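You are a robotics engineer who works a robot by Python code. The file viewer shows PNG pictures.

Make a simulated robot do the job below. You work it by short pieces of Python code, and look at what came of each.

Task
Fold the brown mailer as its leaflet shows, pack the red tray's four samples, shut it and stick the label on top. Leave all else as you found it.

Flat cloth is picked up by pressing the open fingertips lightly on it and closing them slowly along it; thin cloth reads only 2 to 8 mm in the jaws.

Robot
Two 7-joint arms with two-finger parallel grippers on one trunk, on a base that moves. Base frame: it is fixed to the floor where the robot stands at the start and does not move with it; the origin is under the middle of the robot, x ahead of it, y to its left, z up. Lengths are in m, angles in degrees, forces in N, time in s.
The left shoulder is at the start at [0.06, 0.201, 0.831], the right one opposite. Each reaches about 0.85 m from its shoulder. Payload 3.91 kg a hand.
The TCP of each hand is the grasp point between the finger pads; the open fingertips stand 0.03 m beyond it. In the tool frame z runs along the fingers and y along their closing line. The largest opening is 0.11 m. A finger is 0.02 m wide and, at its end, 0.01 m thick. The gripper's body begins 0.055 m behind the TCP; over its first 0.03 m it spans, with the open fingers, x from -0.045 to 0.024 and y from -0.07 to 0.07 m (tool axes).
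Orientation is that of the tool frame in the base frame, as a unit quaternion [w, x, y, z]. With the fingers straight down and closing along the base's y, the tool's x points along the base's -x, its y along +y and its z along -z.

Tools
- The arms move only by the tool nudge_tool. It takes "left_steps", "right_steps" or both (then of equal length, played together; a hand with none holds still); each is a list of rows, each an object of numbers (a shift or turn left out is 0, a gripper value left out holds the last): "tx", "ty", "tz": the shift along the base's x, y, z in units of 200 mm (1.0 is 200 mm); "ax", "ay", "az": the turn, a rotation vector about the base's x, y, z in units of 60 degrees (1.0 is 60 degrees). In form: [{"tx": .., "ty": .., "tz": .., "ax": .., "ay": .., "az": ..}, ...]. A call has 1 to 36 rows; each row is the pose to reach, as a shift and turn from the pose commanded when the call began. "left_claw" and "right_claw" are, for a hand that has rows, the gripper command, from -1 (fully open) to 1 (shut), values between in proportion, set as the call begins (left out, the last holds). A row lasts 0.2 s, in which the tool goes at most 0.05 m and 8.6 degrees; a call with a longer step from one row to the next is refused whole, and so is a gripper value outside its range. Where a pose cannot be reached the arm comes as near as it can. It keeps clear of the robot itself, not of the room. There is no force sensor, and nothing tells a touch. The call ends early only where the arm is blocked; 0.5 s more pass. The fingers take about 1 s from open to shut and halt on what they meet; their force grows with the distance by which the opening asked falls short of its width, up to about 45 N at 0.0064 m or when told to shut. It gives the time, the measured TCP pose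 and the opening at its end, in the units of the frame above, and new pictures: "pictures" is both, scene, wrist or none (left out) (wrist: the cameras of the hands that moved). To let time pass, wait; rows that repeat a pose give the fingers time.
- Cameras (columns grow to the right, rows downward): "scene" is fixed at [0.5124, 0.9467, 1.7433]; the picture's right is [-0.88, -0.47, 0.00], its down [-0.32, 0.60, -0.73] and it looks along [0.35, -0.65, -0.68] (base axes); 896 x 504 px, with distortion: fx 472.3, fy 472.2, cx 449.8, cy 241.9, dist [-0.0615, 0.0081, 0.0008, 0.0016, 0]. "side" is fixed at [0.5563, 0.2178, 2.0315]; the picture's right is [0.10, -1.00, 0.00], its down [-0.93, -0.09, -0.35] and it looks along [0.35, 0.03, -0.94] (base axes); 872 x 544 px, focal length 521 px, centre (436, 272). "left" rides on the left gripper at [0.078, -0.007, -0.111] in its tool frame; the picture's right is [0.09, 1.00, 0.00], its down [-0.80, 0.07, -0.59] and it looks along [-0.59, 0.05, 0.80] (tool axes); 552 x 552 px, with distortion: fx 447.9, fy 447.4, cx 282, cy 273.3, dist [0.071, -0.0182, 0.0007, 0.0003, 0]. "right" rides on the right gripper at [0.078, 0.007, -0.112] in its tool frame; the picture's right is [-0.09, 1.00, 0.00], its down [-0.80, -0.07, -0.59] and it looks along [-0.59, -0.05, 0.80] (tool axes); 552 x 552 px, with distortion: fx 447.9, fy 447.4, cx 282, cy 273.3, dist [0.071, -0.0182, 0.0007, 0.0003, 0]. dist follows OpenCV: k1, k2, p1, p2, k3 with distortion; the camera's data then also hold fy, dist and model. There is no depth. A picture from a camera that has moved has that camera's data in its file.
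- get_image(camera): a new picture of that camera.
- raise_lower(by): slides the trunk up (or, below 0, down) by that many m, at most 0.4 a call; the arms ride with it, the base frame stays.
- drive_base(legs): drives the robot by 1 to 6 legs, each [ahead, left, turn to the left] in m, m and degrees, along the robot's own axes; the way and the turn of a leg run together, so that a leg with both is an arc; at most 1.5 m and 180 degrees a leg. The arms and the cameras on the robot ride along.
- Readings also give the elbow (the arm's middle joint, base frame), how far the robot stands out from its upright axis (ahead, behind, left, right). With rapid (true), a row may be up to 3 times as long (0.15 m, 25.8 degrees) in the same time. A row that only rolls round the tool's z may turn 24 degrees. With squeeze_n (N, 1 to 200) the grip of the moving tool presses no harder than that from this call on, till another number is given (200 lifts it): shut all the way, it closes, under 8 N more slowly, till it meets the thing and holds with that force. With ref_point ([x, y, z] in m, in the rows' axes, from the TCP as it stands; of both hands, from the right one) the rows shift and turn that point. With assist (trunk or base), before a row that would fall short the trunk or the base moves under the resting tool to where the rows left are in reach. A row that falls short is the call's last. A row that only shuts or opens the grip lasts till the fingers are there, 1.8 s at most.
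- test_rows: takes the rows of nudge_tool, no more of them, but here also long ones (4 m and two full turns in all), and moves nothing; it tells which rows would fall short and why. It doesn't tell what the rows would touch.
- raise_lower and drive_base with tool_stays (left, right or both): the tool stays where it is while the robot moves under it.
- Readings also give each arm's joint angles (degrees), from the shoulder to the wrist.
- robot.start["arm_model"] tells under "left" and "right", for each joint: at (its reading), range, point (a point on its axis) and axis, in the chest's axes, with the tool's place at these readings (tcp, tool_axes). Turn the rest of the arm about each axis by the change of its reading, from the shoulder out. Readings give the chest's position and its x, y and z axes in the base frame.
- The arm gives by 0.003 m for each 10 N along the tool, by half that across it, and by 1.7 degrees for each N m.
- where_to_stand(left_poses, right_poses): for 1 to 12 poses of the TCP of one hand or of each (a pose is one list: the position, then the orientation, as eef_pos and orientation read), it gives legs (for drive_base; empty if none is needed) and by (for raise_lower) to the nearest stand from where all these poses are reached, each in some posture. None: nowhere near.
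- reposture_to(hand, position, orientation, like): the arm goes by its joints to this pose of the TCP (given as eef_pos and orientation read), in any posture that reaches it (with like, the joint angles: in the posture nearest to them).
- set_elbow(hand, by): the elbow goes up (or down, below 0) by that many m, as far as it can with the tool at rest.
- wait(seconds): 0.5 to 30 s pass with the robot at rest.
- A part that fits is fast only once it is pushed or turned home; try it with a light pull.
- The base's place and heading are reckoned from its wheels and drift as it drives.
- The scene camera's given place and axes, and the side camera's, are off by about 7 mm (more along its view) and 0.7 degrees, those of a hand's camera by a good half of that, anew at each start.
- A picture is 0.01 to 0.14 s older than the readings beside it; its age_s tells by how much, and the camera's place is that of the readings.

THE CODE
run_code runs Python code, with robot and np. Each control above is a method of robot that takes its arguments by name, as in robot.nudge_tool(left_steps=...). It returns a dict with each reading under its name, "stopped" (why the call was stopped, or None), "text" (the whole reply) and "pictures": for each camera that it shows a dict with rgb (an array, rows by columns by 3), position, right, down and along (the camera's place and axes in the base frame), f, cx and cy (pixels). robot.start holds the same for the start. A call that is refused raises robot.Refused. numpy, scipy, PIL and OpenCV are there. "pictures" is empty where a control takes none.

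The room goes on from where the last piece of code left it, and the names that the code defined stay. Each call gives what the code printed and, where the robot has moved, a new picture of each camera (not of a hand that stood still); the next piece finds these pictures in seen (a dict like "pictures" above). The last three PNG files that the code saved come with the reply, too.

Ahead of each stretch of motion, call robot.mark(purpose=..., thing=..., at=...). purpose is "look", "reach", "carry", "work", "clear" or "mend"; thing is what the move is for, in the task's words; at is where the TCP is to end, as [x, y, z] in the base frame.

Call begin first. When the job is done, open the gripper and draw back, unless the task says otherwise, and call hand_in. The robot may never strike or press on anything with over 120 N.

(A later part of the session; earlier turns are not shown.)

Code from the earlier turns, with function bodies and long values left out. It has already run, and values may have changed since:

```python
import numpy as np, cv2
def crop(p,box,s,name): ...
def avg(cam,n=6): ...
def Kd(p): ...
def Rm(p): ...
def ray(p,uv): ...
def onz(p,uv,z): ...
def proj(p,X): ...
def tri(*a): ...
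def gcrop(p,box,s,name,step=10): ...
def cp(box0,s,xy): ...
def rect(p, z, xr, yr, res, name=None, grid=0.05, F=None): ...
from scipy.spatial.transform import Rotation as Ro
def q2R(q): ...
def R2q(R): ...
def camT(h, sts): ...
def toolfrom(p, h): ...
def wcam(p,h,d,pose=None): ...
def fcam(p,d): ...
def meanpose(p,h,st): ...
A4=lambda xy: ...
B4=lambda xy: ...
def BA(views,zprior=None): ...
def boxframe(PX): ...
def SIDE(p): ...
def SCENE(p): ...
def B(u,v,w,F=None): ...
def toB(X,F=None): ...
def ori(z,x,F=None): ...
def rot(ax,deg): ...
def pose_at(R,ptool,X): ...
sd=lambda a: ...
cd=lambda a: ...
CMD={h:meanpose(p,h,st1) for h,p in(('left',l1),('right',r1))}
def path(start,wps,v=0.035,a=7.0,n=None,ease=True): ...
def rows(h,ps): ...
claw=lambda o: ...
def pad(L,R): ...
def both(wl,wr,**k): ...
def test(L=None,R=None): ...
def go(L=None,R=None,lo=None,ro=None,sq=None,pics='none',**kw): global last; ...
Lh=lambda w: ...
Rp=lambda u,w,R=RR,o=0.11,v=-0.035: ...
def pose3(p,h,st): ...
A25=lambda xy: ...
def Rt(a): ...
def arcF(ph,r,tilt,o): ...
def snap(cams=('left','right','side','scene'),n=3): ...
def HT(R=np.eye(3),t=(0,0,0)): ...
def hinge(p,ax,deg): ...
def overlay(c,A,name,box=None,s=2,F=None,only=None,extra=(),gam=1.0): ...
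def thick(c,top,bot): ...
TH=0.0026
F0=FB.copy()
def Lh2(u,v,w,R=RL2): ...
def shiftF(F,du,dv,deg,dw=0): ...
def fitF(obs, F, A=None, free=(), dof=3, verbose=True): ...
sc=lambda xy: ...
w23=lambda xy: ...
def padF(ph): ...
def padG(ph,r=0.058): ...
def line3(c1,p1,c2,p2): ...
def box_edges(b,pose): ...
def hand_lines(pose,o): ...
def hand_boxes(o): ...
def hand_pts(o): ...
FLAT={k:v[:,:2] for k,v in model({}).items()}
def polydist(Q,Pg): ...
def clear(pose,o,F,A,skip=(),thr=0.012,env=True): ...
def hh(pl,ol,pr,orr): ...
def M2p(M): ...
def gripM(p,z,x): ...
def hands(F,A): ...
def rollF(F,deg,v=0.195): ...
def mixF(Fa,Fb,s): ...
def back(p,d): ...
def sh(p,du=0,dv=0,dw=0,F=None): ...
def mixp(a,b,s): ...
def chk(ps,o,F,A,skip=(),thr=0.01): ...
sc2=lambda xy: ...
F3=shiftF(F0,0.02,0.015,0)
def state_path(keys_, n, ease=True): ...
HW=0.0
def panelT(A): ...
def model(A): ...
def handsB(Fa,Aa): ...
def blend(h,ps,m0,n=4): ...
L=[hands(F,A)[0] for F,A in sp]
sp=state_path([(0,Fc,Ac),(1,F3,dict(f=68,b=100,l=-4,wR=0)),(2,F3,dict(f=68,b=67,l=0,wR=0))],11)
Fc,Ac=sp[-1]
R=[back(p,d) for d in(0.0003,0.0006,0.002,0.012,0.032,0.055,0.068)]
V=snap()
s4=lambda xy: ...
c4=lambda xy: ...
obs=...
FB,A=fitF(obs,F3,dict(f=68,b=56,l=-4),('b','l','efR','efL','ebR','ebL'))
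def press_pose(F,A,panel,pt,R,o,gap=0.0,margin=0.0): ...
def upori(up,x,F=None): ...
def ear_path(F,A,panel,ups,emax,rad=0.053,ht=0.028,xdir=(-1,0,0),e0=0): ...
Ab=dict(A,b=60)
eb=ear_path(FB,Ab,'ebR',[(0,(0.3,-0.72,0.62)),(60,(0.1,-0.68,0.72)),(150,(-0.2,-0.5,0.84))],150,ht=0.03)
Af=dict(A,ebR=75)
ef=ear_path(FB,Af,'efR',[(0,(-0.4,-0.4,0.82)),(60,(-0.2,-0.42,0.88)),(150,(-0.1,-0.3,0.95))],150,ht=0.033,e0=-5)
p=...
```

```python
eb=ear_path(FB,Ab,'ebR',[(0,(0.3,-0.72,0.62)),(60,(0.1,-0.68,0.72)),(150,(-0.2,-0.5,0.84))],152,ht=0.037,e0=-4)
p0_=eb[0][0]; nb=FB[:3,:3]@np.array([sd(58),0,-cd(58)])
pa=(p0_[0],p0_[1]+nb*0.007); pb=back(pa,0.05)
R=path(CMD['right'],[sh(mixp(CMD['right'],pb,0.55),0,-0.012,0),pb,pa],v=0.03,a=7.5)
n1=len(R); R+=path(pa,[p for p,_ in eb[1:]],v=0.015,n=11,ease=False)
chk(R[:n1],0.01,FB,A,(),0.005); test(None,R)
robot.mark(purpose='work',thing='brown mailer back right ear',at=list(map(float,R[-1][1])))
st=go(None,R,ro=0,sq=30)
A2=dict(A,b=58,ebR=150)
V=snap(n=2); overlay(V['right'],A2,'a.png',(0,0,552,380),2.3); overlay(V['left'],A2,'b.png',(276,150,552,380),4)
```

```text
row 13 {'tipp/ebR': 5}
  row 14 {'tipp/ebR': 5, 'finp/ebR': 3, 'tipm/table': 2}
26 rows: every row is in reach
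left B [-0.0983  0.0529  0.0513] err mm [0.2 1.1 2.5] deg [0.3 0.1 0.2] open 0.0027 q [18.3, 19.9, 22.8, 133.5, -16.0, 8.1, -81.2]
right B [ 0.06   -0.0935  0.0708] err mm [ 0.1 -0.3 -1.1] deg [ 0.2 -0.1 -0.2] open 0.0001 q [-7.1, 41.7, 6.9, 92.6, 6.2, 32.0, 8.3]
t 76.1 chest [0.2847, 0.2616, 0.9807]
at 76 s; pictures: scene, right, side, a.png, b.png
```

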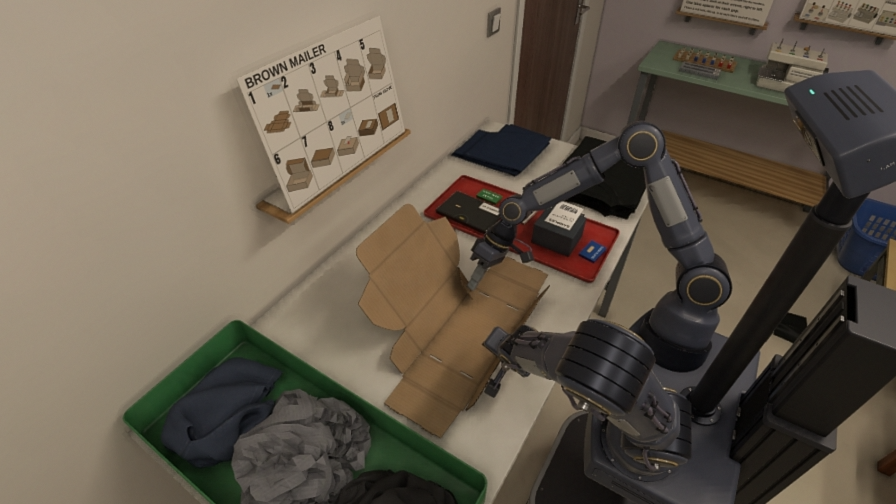

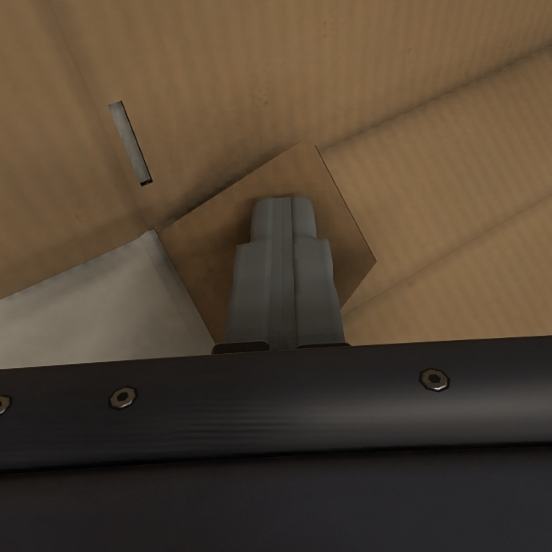

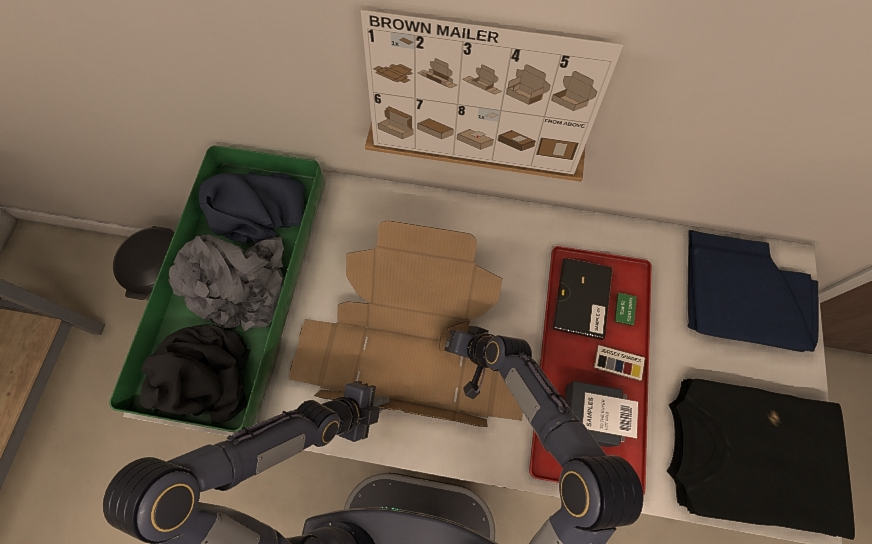

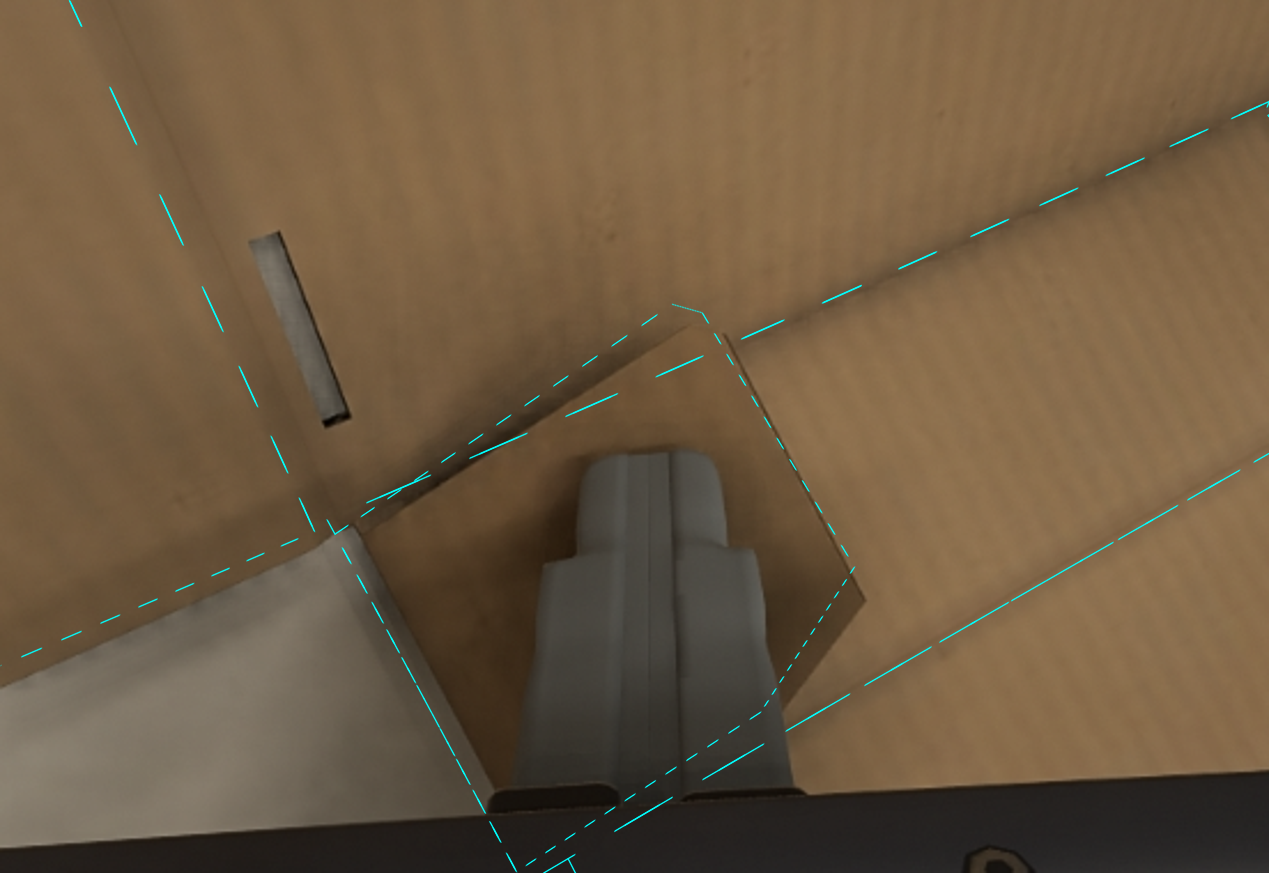

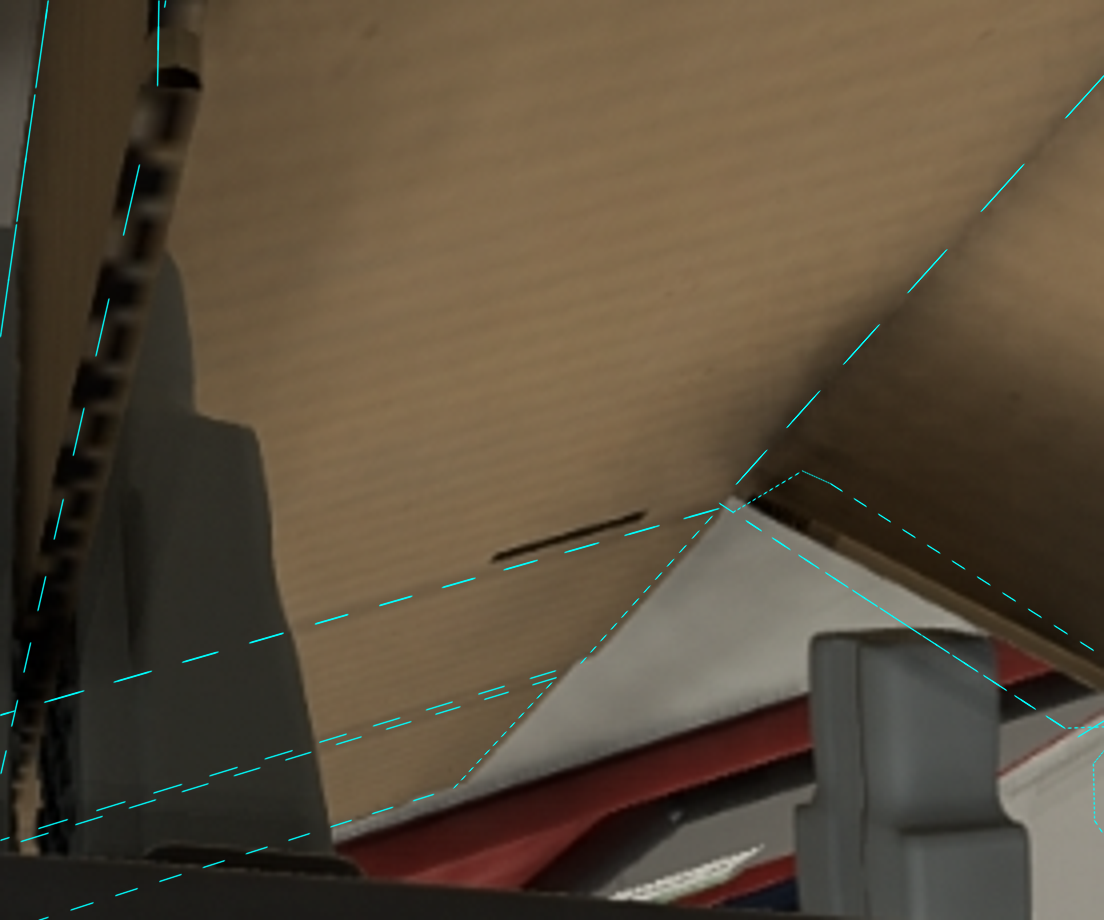

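```python
upE=(-0.2,-0.5,0.84)
def earp(panel,e,up,Aa,ht=0.035,rad=0.053,gap=0,F=None,xdir=(-1,0,0)):
    F=FB if F is None else F
    su=1 if panel[1]=='b' else -1; sv=1 if panel[2]=='L' else -1; A2=dict(Aa); A2[panel]=e
    return press_pose(F,A2,panel,(su*(0.079+ht),sv*(0.1207+rad)),upori(up,xdir,F),0.0,gap)
Ab=dict(A,b=56.5)
w1=[earp('ebR',161,upE,Ab),earp('ebR',170,upE,Ab)]
R=path(CMD['right'],w1,n=3,ease=False)
Af=dict(A,ebR=82,b=57)
ef=ear_path(FB,Af,'efR',[(0,(-0.4,-0.4,0.82)),(60,(-0.2,-0.42,0.88)),(170,(0.1,-0.3,0.95))],168,ht=0.036,e0=-4)
q0=ef[0][0]; nf=FB[:3,:3]@np.array([-sd(68),0,-cd(68)]); qa=(q0[0],q0[1]+nf*0.008); qb=back(qa,0.06)
e1=earp('ebR',125,upE,Ab,ht=0.045); e2=earp('ebR',95,upE,Ab,ht=0.06,rad=0.062); e3=sh(mixp(e2,qb,0.4),0,0,0.03)
R2=path(R[-1],[e1,e2,e3],v=0.03)
R3=path(R2[-1],[sh(mixp(e3,qb,0.7),0,0,0.02),qb,qa],v=0.03)
chk(R2[3:]+R3,0,FB,Af,('ebR',),0.005); test(None,R+R2+R3)
robot.mark(purpose='work',thing='brown mailer back right ear',at=list(map(float,R[-1][1])))
st=go(None,R)
robot.mark(purpose='reach',thing='brown mailer front right ear',at=list(map(float,qa[1])))
R23=path(R[-1],[e1,e2,e3,sh(mixp(e3,qb,0.7),0,0,0.02),qb,qa],v=0.03); chk(R23[3:],0,FB,Af,('ebR',),0.005)
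st=go(None,R23)
V=snap(n=2); overlay(V['scene'],Af,'a.png',(420,220,570,350),8); overlay(V['side'],Af,'b.png',(400,290,550,440),7); overlay(V['left'],Af,'c.png',(276,150,552,380),4)
```

```text
20 rows: every row is in reach
left B [-0.0982  0.0528  0.0514] err mm [0.3 1.1 2.6] deg [0.1 0.1 0.2] open 0.0027 q [18.5, 19.9, 22.9, 133.5, -15.9, 8.1, -81.2]
right B [ 0.073  -0.0825  0.0622] err mm [-0.8  1.  -0.9] deg [ 0.1 -0.2 -0.1] open 0.0001 q [-8.0, 44.8, 6.5, 89.2, 6.0, 32.3, 8.9]
t 77.2 chest [0.2848, 0.2616, 0.9807]
left B [-0.0983  0.0524  0.0514] err mm [0.3 0.6 2.6] deg [0.1 0.2 0. ] open 0.0027 q [18.8, 20.1, 23.2, 133.4, -15.9, 8.2, -81.5]
right B [-0.124  -0.1807  0.043 ] err mm [ 2.1  1.9 -1.4] deg [0.2 0.4 0.2] open 0.0001 q [8.7, 18.6, 15.5, 141.2, 26.3, -3.6, -20.1]
t 80.7 chest [0.2864, 0.2619, 0.9798]
at 81 s; pictures: scene, right, side, a.png, b.png, c.png
```

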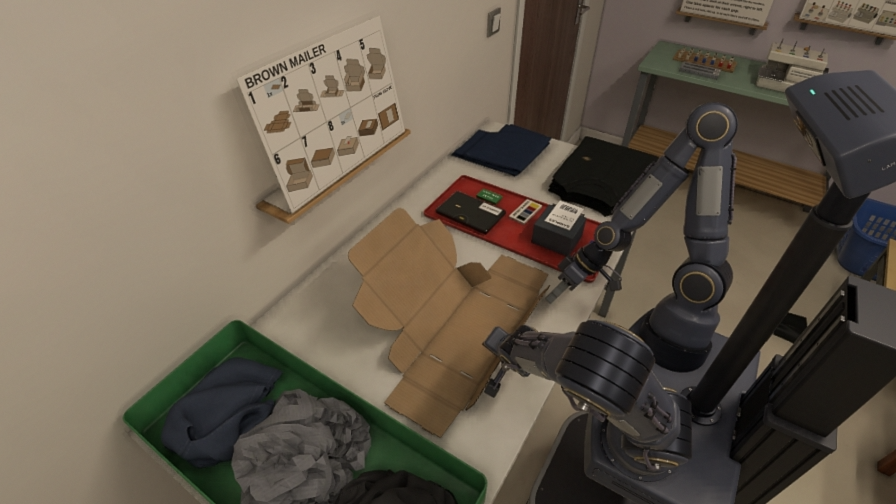

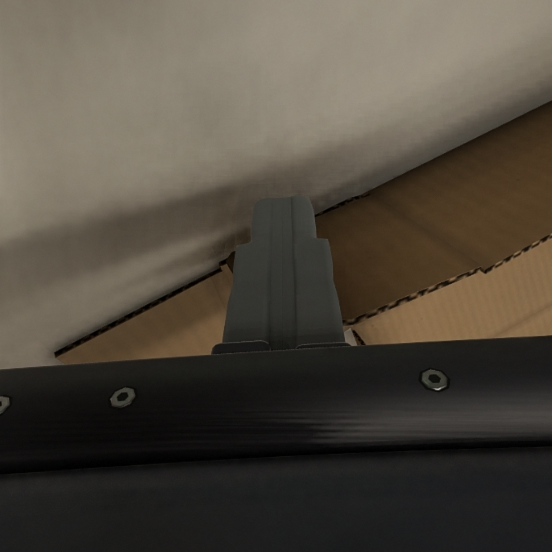

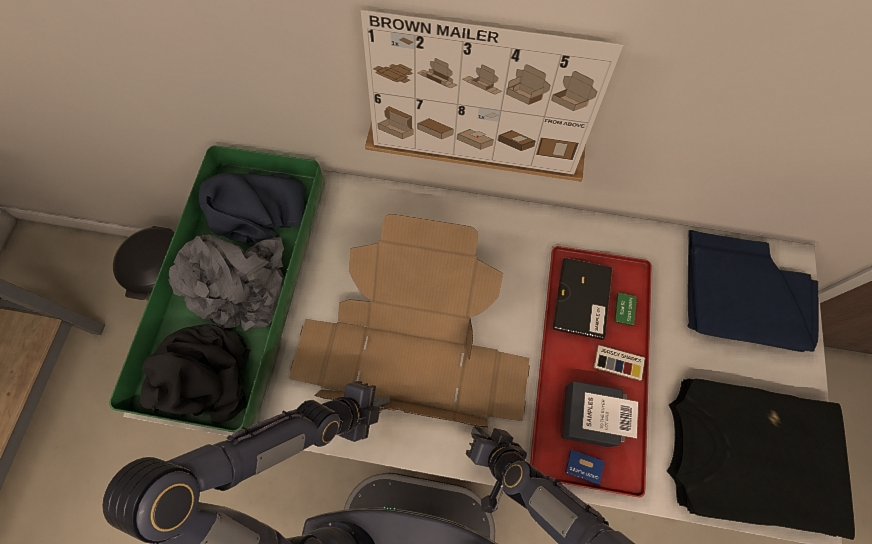

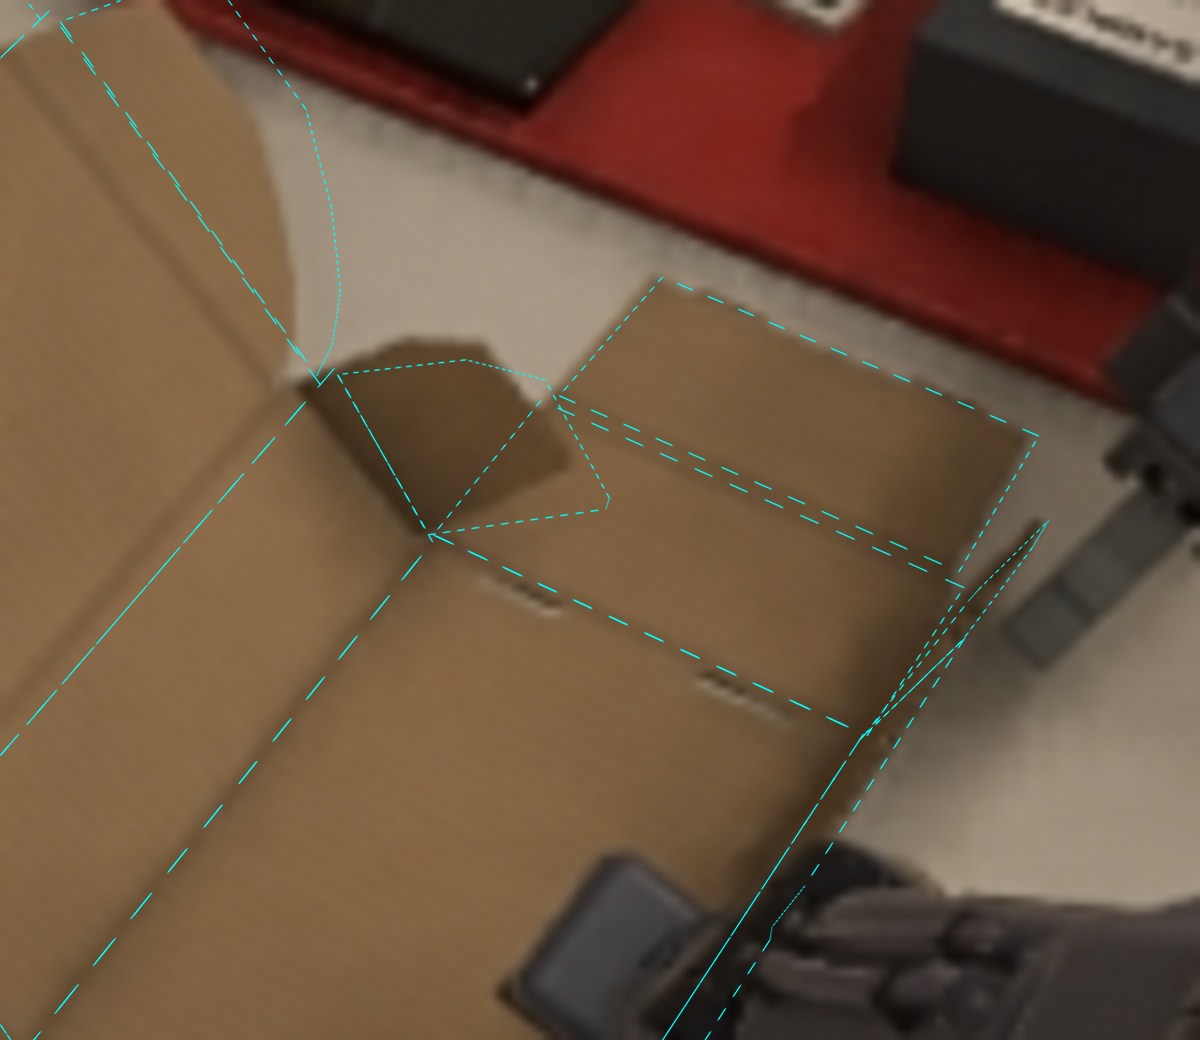

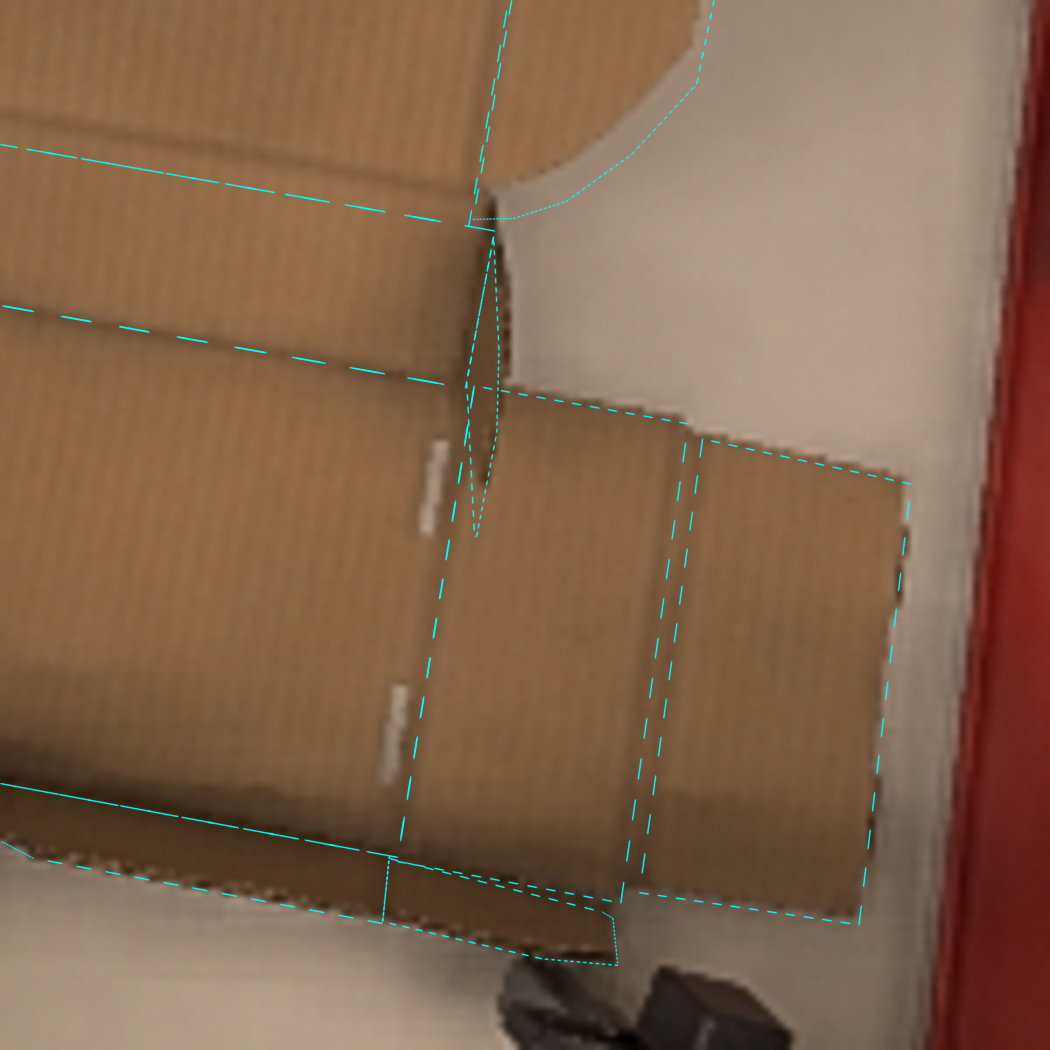

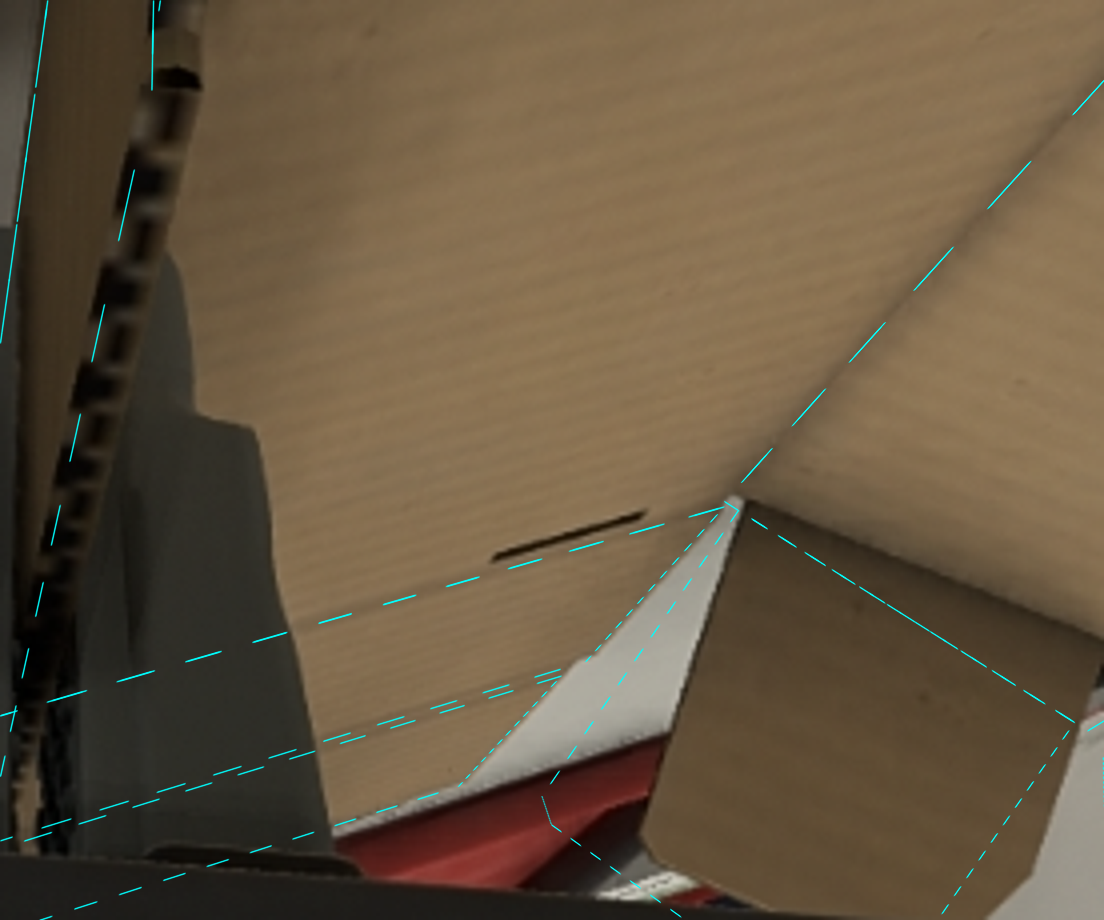

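```python
obs=[(V['left'],p,cp((276,150),4,xy),1.5) for p,xy in [(('ebR',1),(641,838)),(('ebR',3),(1032,874))]]
obs+=[(V['scene'],p,cp((420,220),8,xy),0.5) for p,xy in [(('ebR',3),(486,343)),(('ebR',2),(571,464)),(('ebR',5),(296,386))]]
obs=obs[:1]+obs[2:]
obs+=[(V['side'],('wR',5),(501.5,272),0.7),(V['side'],('wL',5),(352,246),0.7)]
_,A=fitF(obs,FB,dict(A,b=46,ebR=80),('b','l','ebR'),dof=0)
ef=ear_path(FB,A,'efR',[(0,(-0.4,-0.4,0.82)),(60,(-0.2,-0.42,0.88)),(170,(0.1,-0.3,0.95))],166,ht=0.036,e0=-4)
R=path(CMD['right'],[p for p,_ in ef],v=0.015,n=13)
for p,A2 in ef: 
    c=clear(p,0,FB,A2,('efR',),0.008)
    if c: print(round(A2['efR']),c)
test(None,R)
robot.mark(purpose='work',thing='brown mailer front right ear',at=list(map(float,R[-1][1])))
st=go(None,R)
V=snap(('right','left'),n=2); overlay(V['right'],dict(A,efR=166),'a.png',(0,0,552,380),2.3)
```

```text
centre in F0 [ 0.019   0.0125 -0.    ] yaw -0.42 {'b': 42.8, 'l': -3.6, 'ebR': 84.2} res [-0.4  0.3 -1.2  0.9  0.3 -1.1  1.6 -0.9  3.3 -0.4  0.   0.3]
13 rows: every row is in reach
left B [-0.0987  0.0528  0.0514] err mm [-0.2  1.   2.6] deg [ 0.1 -0.1 -0. ] open 0.0027 q [18.9, 20.1, 23.4, 133.4, -15.9, 8.2, -81.6]
right B [-0.0666 -0.0804  0.0673] err mm [-1.6  0.1  0. ] deg [-0.5 -0.   0.2] open 0.0001 q [-34.5, 37.5, -16.7, 103.2, 13.0, 46.8, 11.6]
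t 83.6 chest [0.2867, 0.2624, 0.98]
at 84 s; pictures: scene, right, side, a.png
```

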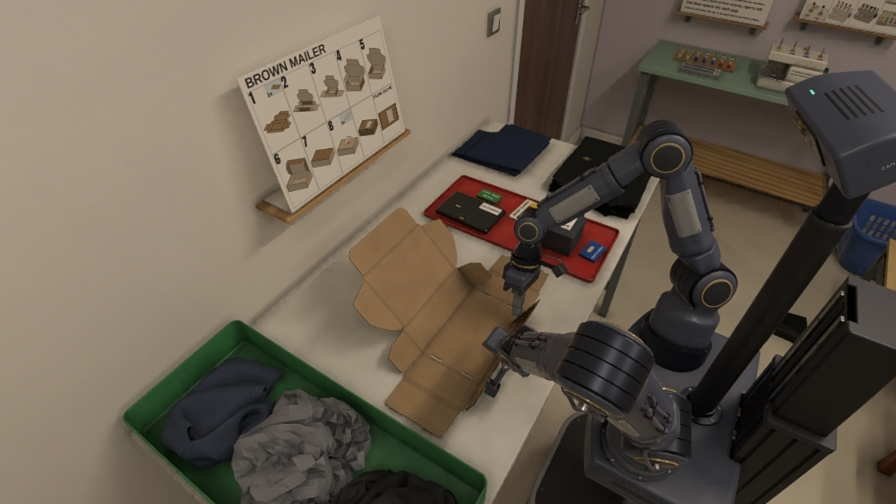

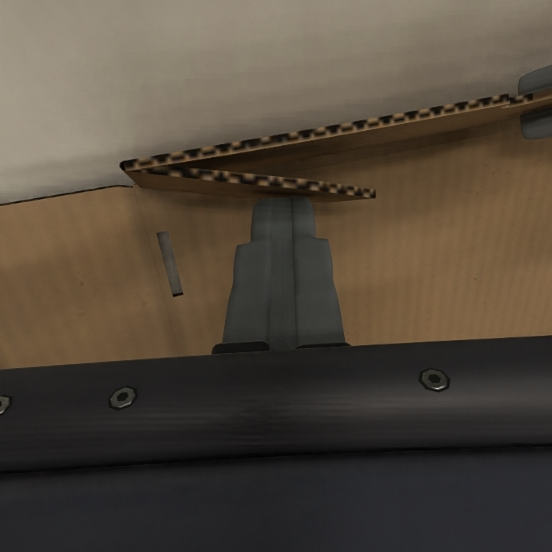

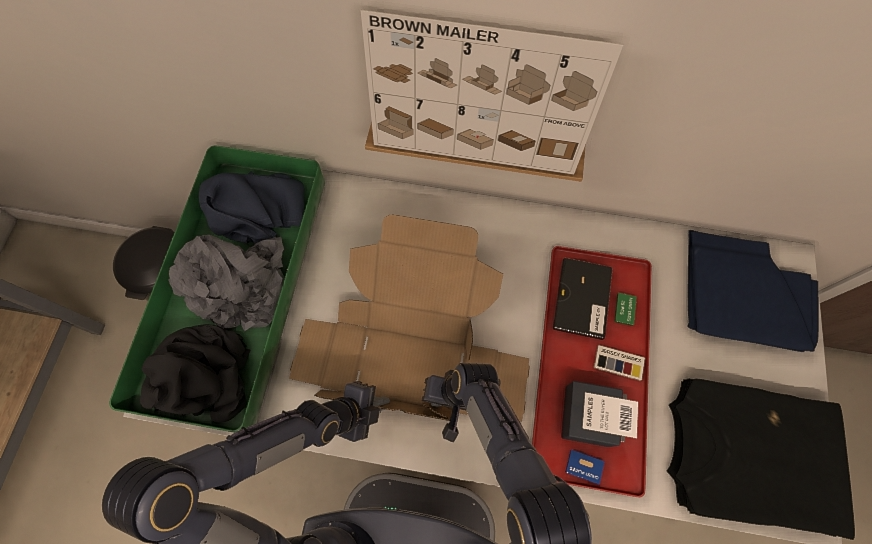

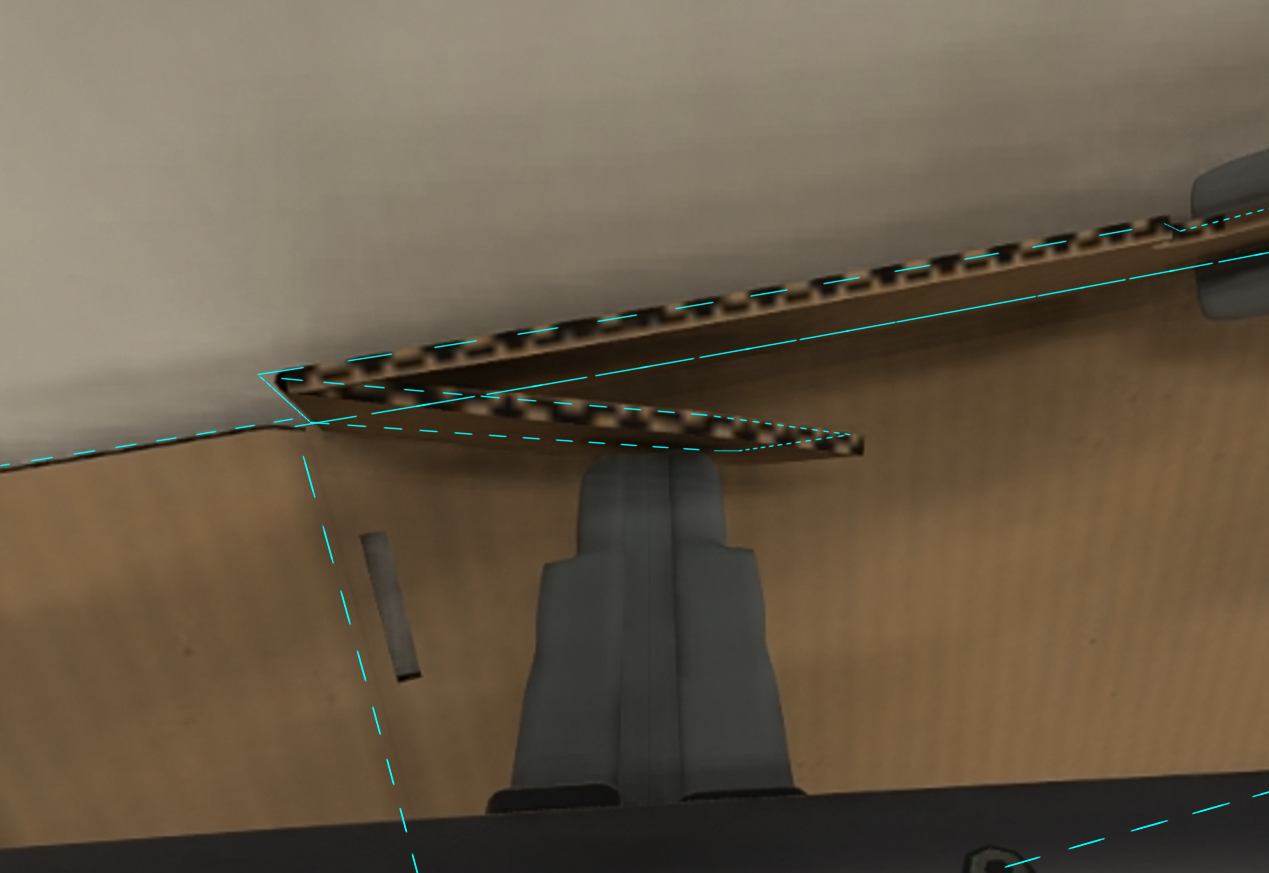

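```python
V=snap(n=2)
obs=[(V['right'],p,w23(xy),2) for p,xy in [((-.0584,-.1195,0),(359,535)),((-.0584,-.1147,0),(386,531)),((-.0254,-.1195,0),(398,683)),((-.0254,-.1147,0),(422,678)),(('f',2),(1168,232))]]
obs=obs[:4]
obs+=[(V['side'],p,s4(xy),0.5) for p,xy in [((.0584,.1171,0),(391,388)),((.0254,.1171,0),(381,440)),(('iR',1),(1010,725)),(('iR',2),(1039,474)),(('iL',1),(77,555)),(('iL',2),(141,316))]]
Ft,_=fitF(obs,FB,A)
FB=shiftF(F0,0.0195,0.0145,-0.3)
GL=np.linalg.inv(FB@panelT(dict(f=68))['f'])@HT(*CMD['left']); print(GL)
Afin=dict(A,b=89,l=-5,ebR=87,f=88,efR=84,efL=-3,ebL=-4)
Te=FB@panelT(Afin)['ebR']
# grip on the ear: built in the upright state, stored in the ear's own coordinates
ez=np.linalg.inv(Te)[:3,:3]@FB[:3,:3]@np.array([sd(45),0,-cd(45)]); ez[2]=0
ex=np.linalg.inv(Te)[:3,:3]@FB[:3,:3]@np.array([-cd(45),0,-sd(45)]); ex[2]=0
ep=np.linalg.inv(Te)@np.r_[B(0.018,-0.125,0.0485),1]; ep[2]=-TH/2
GE=gripM(ep[:3],ez,ex); print(ep)
def handE(F,A): return M2p(F@panelT(A)['ebR']@GE)
def handL(F,A): return M2p(F@panelT(A)['f']@GL)
for b in(43,55,70,80,85,89):
    A2=dict(Afin,b=b); print(b,toB(handE(FB,A2)[1]),clear(handE(FB,A2),0.003,FB,A2,('ebR',),0.012),hh(handL(FB,A2),0,handE(FB,A2),0))
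```

```text
centre in F0 [ 0.0197  0.0138 -0.    ] yaw -0.24 {} res [-0.8 -0.1 -0.9 -0.4 -0.9 -0.  -0.8 -0.2 -1.1 -1.7 -2.2 -1.1 -0.5  0.  -0.4 -0.3 -0.3  0.1  0.4  0.4]
[[ 0.4208 -0.      0.9071 -0.1317]
 [ 0.9071  0.0049 -0.4208  0.05  ]
 [-0.0044  1.      0.002  -0.0002]
 [ 0.      0.      0.      1.    ]]
[ 0.1264 -0.1827 -0.0013  1.    ]
43 [ 0.0715 -0.1252  0.0776] {} 143
55 [ 0.0556 -0.1252  0.0743] {} 131
70 [ 0.0371 -0.1252  0.0657] {} 112
80 [ 0.0264 -0.1252  0.0574] {} 105
85 [ 0.0215 -0.1252  0.0526] {'body/efR': 10, 'finp/efR': 9, 'finm/efR': 8} 105
89 [ 0.018  -0.1252  0.0485] {'body/efR': 2, 'finp/efR': 4, 'finm/efR': 2} 104
at 84 s; pictures: none, as the robot has not moved
```

```python
A43=dict(A,efR=84,f=68); pe=handE(FB,dict(A43,ebR=85))
upF=(0.1,-0.3,0.95)
w=[earp('efR',135,upF,A43,ht=0.045),earp('efR',105,upF,A43,ht=0.062,rad=0.06),back(sh(pe,-0.03,0,0),0.058),back(pe,0.05),pe]
R=path(CMD['right'],w,v=0.025); n=len(R)
L=[CMD['left']]*5+path(CMD['left'],[handL(FB,dict(f=a)) for a in(75,82,88.5)],n=n-5)
chk(R[3:],0.026,FB,A43,('efR',),0.006); print([hh(a,0,b,0.026) for a,b in zip(L,R)]); test(L,R)
robot.mark(purpose='reach',thing='brown mailer back right ear',at=list(map(float,pe[1])))
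st=go(L[:4],R[:4])
st=go(L[4:],R[4:],ro=0.028)
A=dict(A43,f=88.5)
V=snap(n=2); overlay(V['right'],dict(A,ebR=85),'a.png',(0,0,552,380),2.3)
```

```text
[87, 102, 125, 141, 151, 158, 162, 167, 170, 160, 151, 146]
12 rows: every row is in reach
left B [-0.0988  0.0508  0.0513] err mm [0.2 0.8 2.5] deg [ 0.3  0.1 -0.1] open 0.0027 q [18.6, 20.1, 23.1, 133.4, -15.9, 8.2, -81.4]
right B [-0.0406 -0.1282  0.1071] err mm [-0.4  0.8 -0.7] deg [ 0.2  0.  -0. ] open 0.0001 q [-31.1, 33.1, -18.8, 97.9, 9.8, 56.7, 9.0]
t 85.2 chest [0.2867, 0.2621, 0.98]
left B [-0.0801  0.0502  0.0549] err mm [0.5 0.2 2.2] deg [ 0.   0.1 -0.2] open 0.0027 q [17.9, 27.3, 25.0, 116.3, -10.8, 37.4, -77.9]
right B [ 0.0723 -0.1283  0.0782] err mm [ 0.5 -0.9  0.8] deg [-0.2  0.2 -0. ] open 0.0279 q [-29.8, 51.7, -21.4, 72.0, 1.0, 64.1, 12.2]
t 87.3 chest [0.2864, 0.2617, 0.981]
at 87 s; pictures: scene, right, left, side, a.png
```

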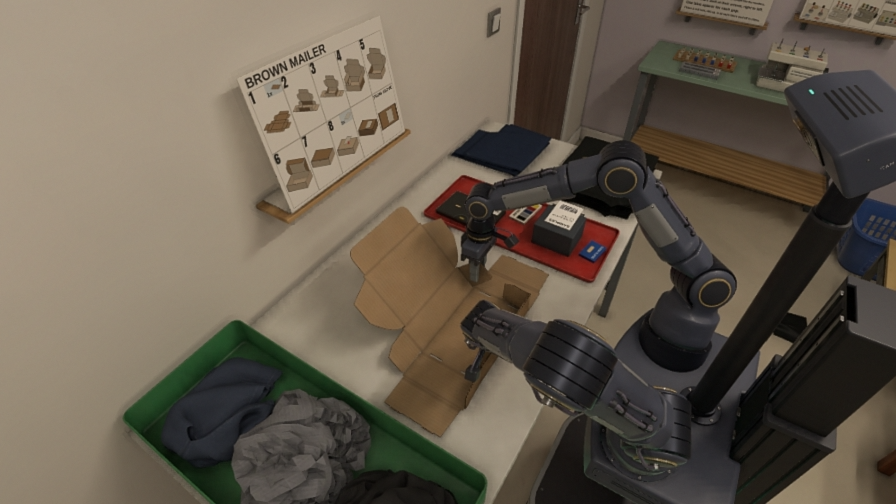

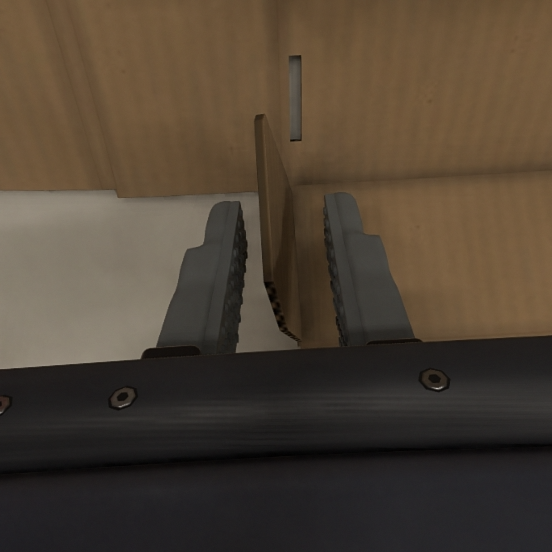

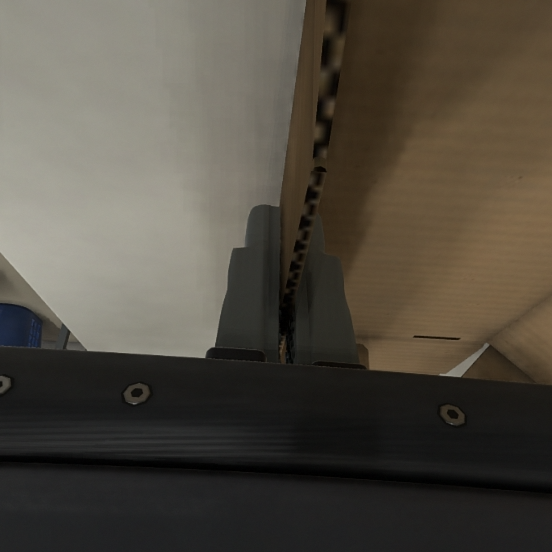

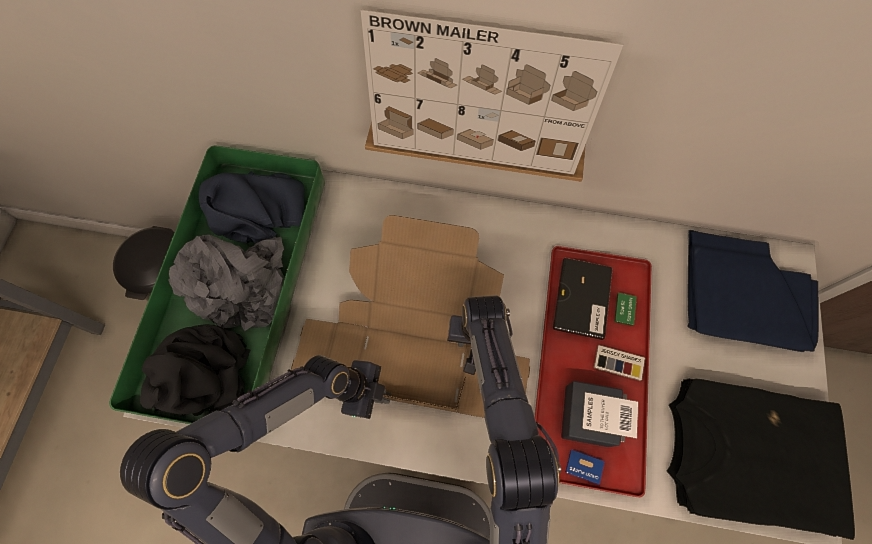

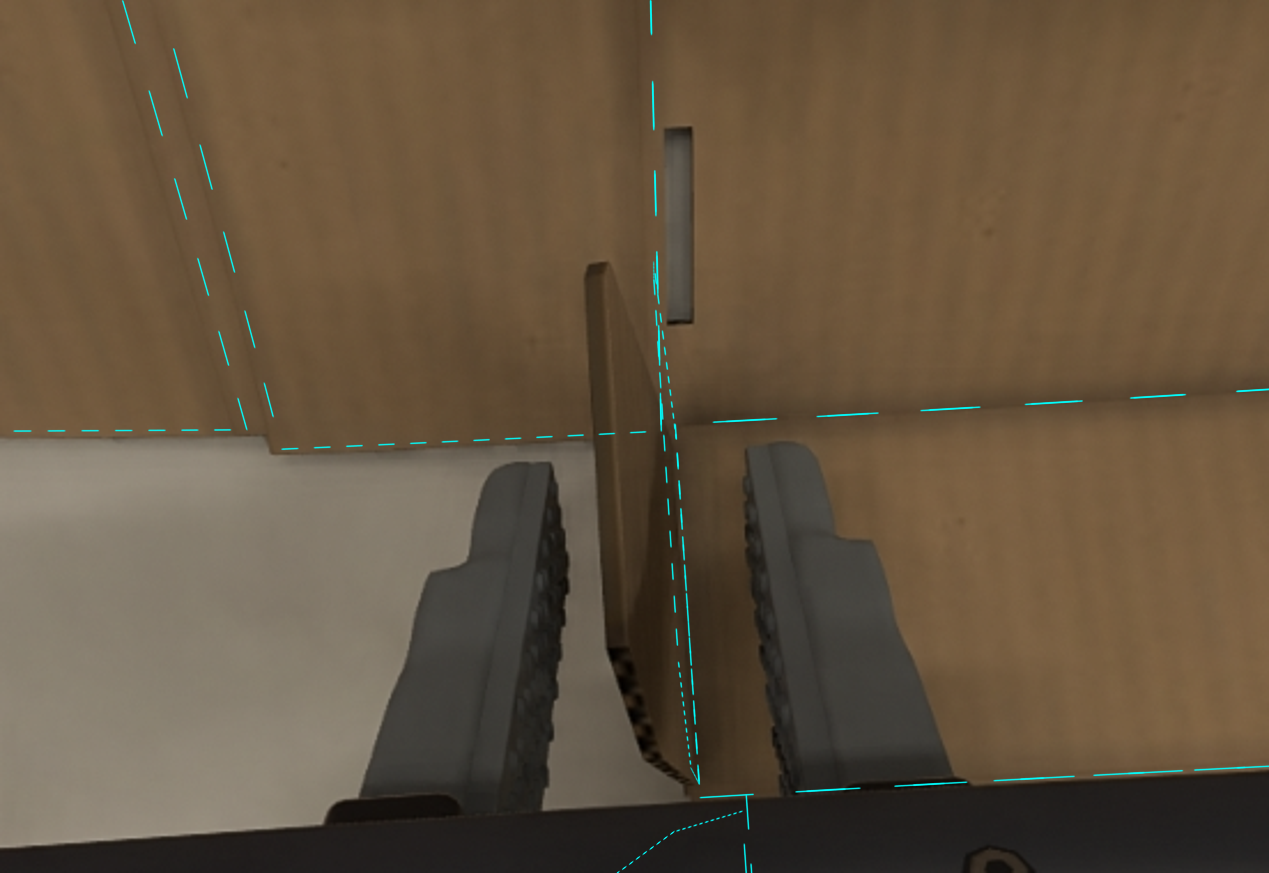

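```python
obs=[(V['right'],p,w23(xy),1) for p,xy in [((.0254,-.1195,0),(664,128)),((.0254,-.1147,0),(693,127)),((.0584,-.1195,0),(668,324)),((.0584,-.1147,0),(693,323)),(('sR',2),(271,454)),(('ebR',1),(609,261)),(('ebR',3),(627,648)),(('ebR',4),(659,752))]]
obs+=[(V['side'],p,s4(xy),0.5) for p,xy in [(('iL',2),(141,316))]]
obs+=[(V['side'],('wR',5),(501.5,272),0.7),(V['side'],('wL',5),(352,246),0.7)]
Ft,At=fitF(obs,FB,dict(A,ebR=81),('b','ebR','l'))
print(toB(Ft[:3,3]))
```

```text
centre in F0 [ 0.0202  0.0123 -0.    ] yaw -0.15 {'b': 44.9, 'ebR': 82.1, 'l': -6.0} res [ 0.2 -0.5  0.1 -0.7  0.3  0.6  0.6  0.4  0.6  0.5 -0.5 -2.8  0.5 -0.3 -0.3  4.2  1.5  0.5  2.9 -1.1 -0.7  0.5]
[ 0.0007 -0.0022 -0.    ]
at 87 s; pictures: none, as the robot has not moved
```

```python
FR=shiftF(FB,0.0005,-0.0014,0)
pe=handE(FR,dict(b=44.5,ebR=85))
robot.mark(purpose='work',thing='brown mailer back wall',at=list(map(float,handE(FR,dict(b=88.5,ebR=87))[1])))
st=go(None,[pe],ro=0,sq=42)
st=robot.wait(seconds=0.5); print(st['right_opening'])
R=path(pe,[handE(FR,dict(b=b,ebR=85+2*(b-44.5)/44)) for b in np.linspace(50,88.5,8)],n=9); test(None,R)
st=go(None,R)
A=dict(A,b=88.5,ebR=87,l=-5,f=88.5,efR=82)
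V=snap(n=2); overlay(V['right'],A,'a.png',(0,0,552,380),2.3,F=FR); overlay(V['scene'],A,'b.png',(370,190,610,450),4.5); overlay(V['side'],A,'c.png',(270,260,570,470),4)
```

```text
left B [-0.08    0.0497  0.055 ] err mm [ 0.7 -0.3  2.3] deg [-0.1  0.  -0.3] open 0.0027 q [17.9, 27.4, 25.1, 116.3, -10.8, 37.3, -78.1]
right B [ 0.0705 -0.1286  0.078 ] err mm [0.3 0.2 0.8] deg [0.1 0.1 0.1] open 0.0023 q [-30.2, 50.5, -21.4, 74.3, 0.8, 61.5, 12.0]
t 88.3 chest [0.2863, 0.2617, 0.981]
0.0023
9 rows: every row is in reach
left B [-0.0798  0.0501  0.0548] err mm [0.8 0.1 2.1] deg [-0.  -0.2 -0.5] open 0.0027 q [18.0, 27.5, 25.1, 116.3, -10.8, 37.2, -78.2]
right B [ 0.0195 -0.1247  0.0496] err mm [0.6 2.  0.6] deg [ 0.1 -0.1  0.5] open 0.0023 q [-64.6, 54.0, -50.6, 119.4, -5.7, -11.5, 34.7]
t 91.0 chest [0.2858, 0.2619, 0.9806]
at 91 s; pictures: scene, right, side, a.png, b.png, c.png
```

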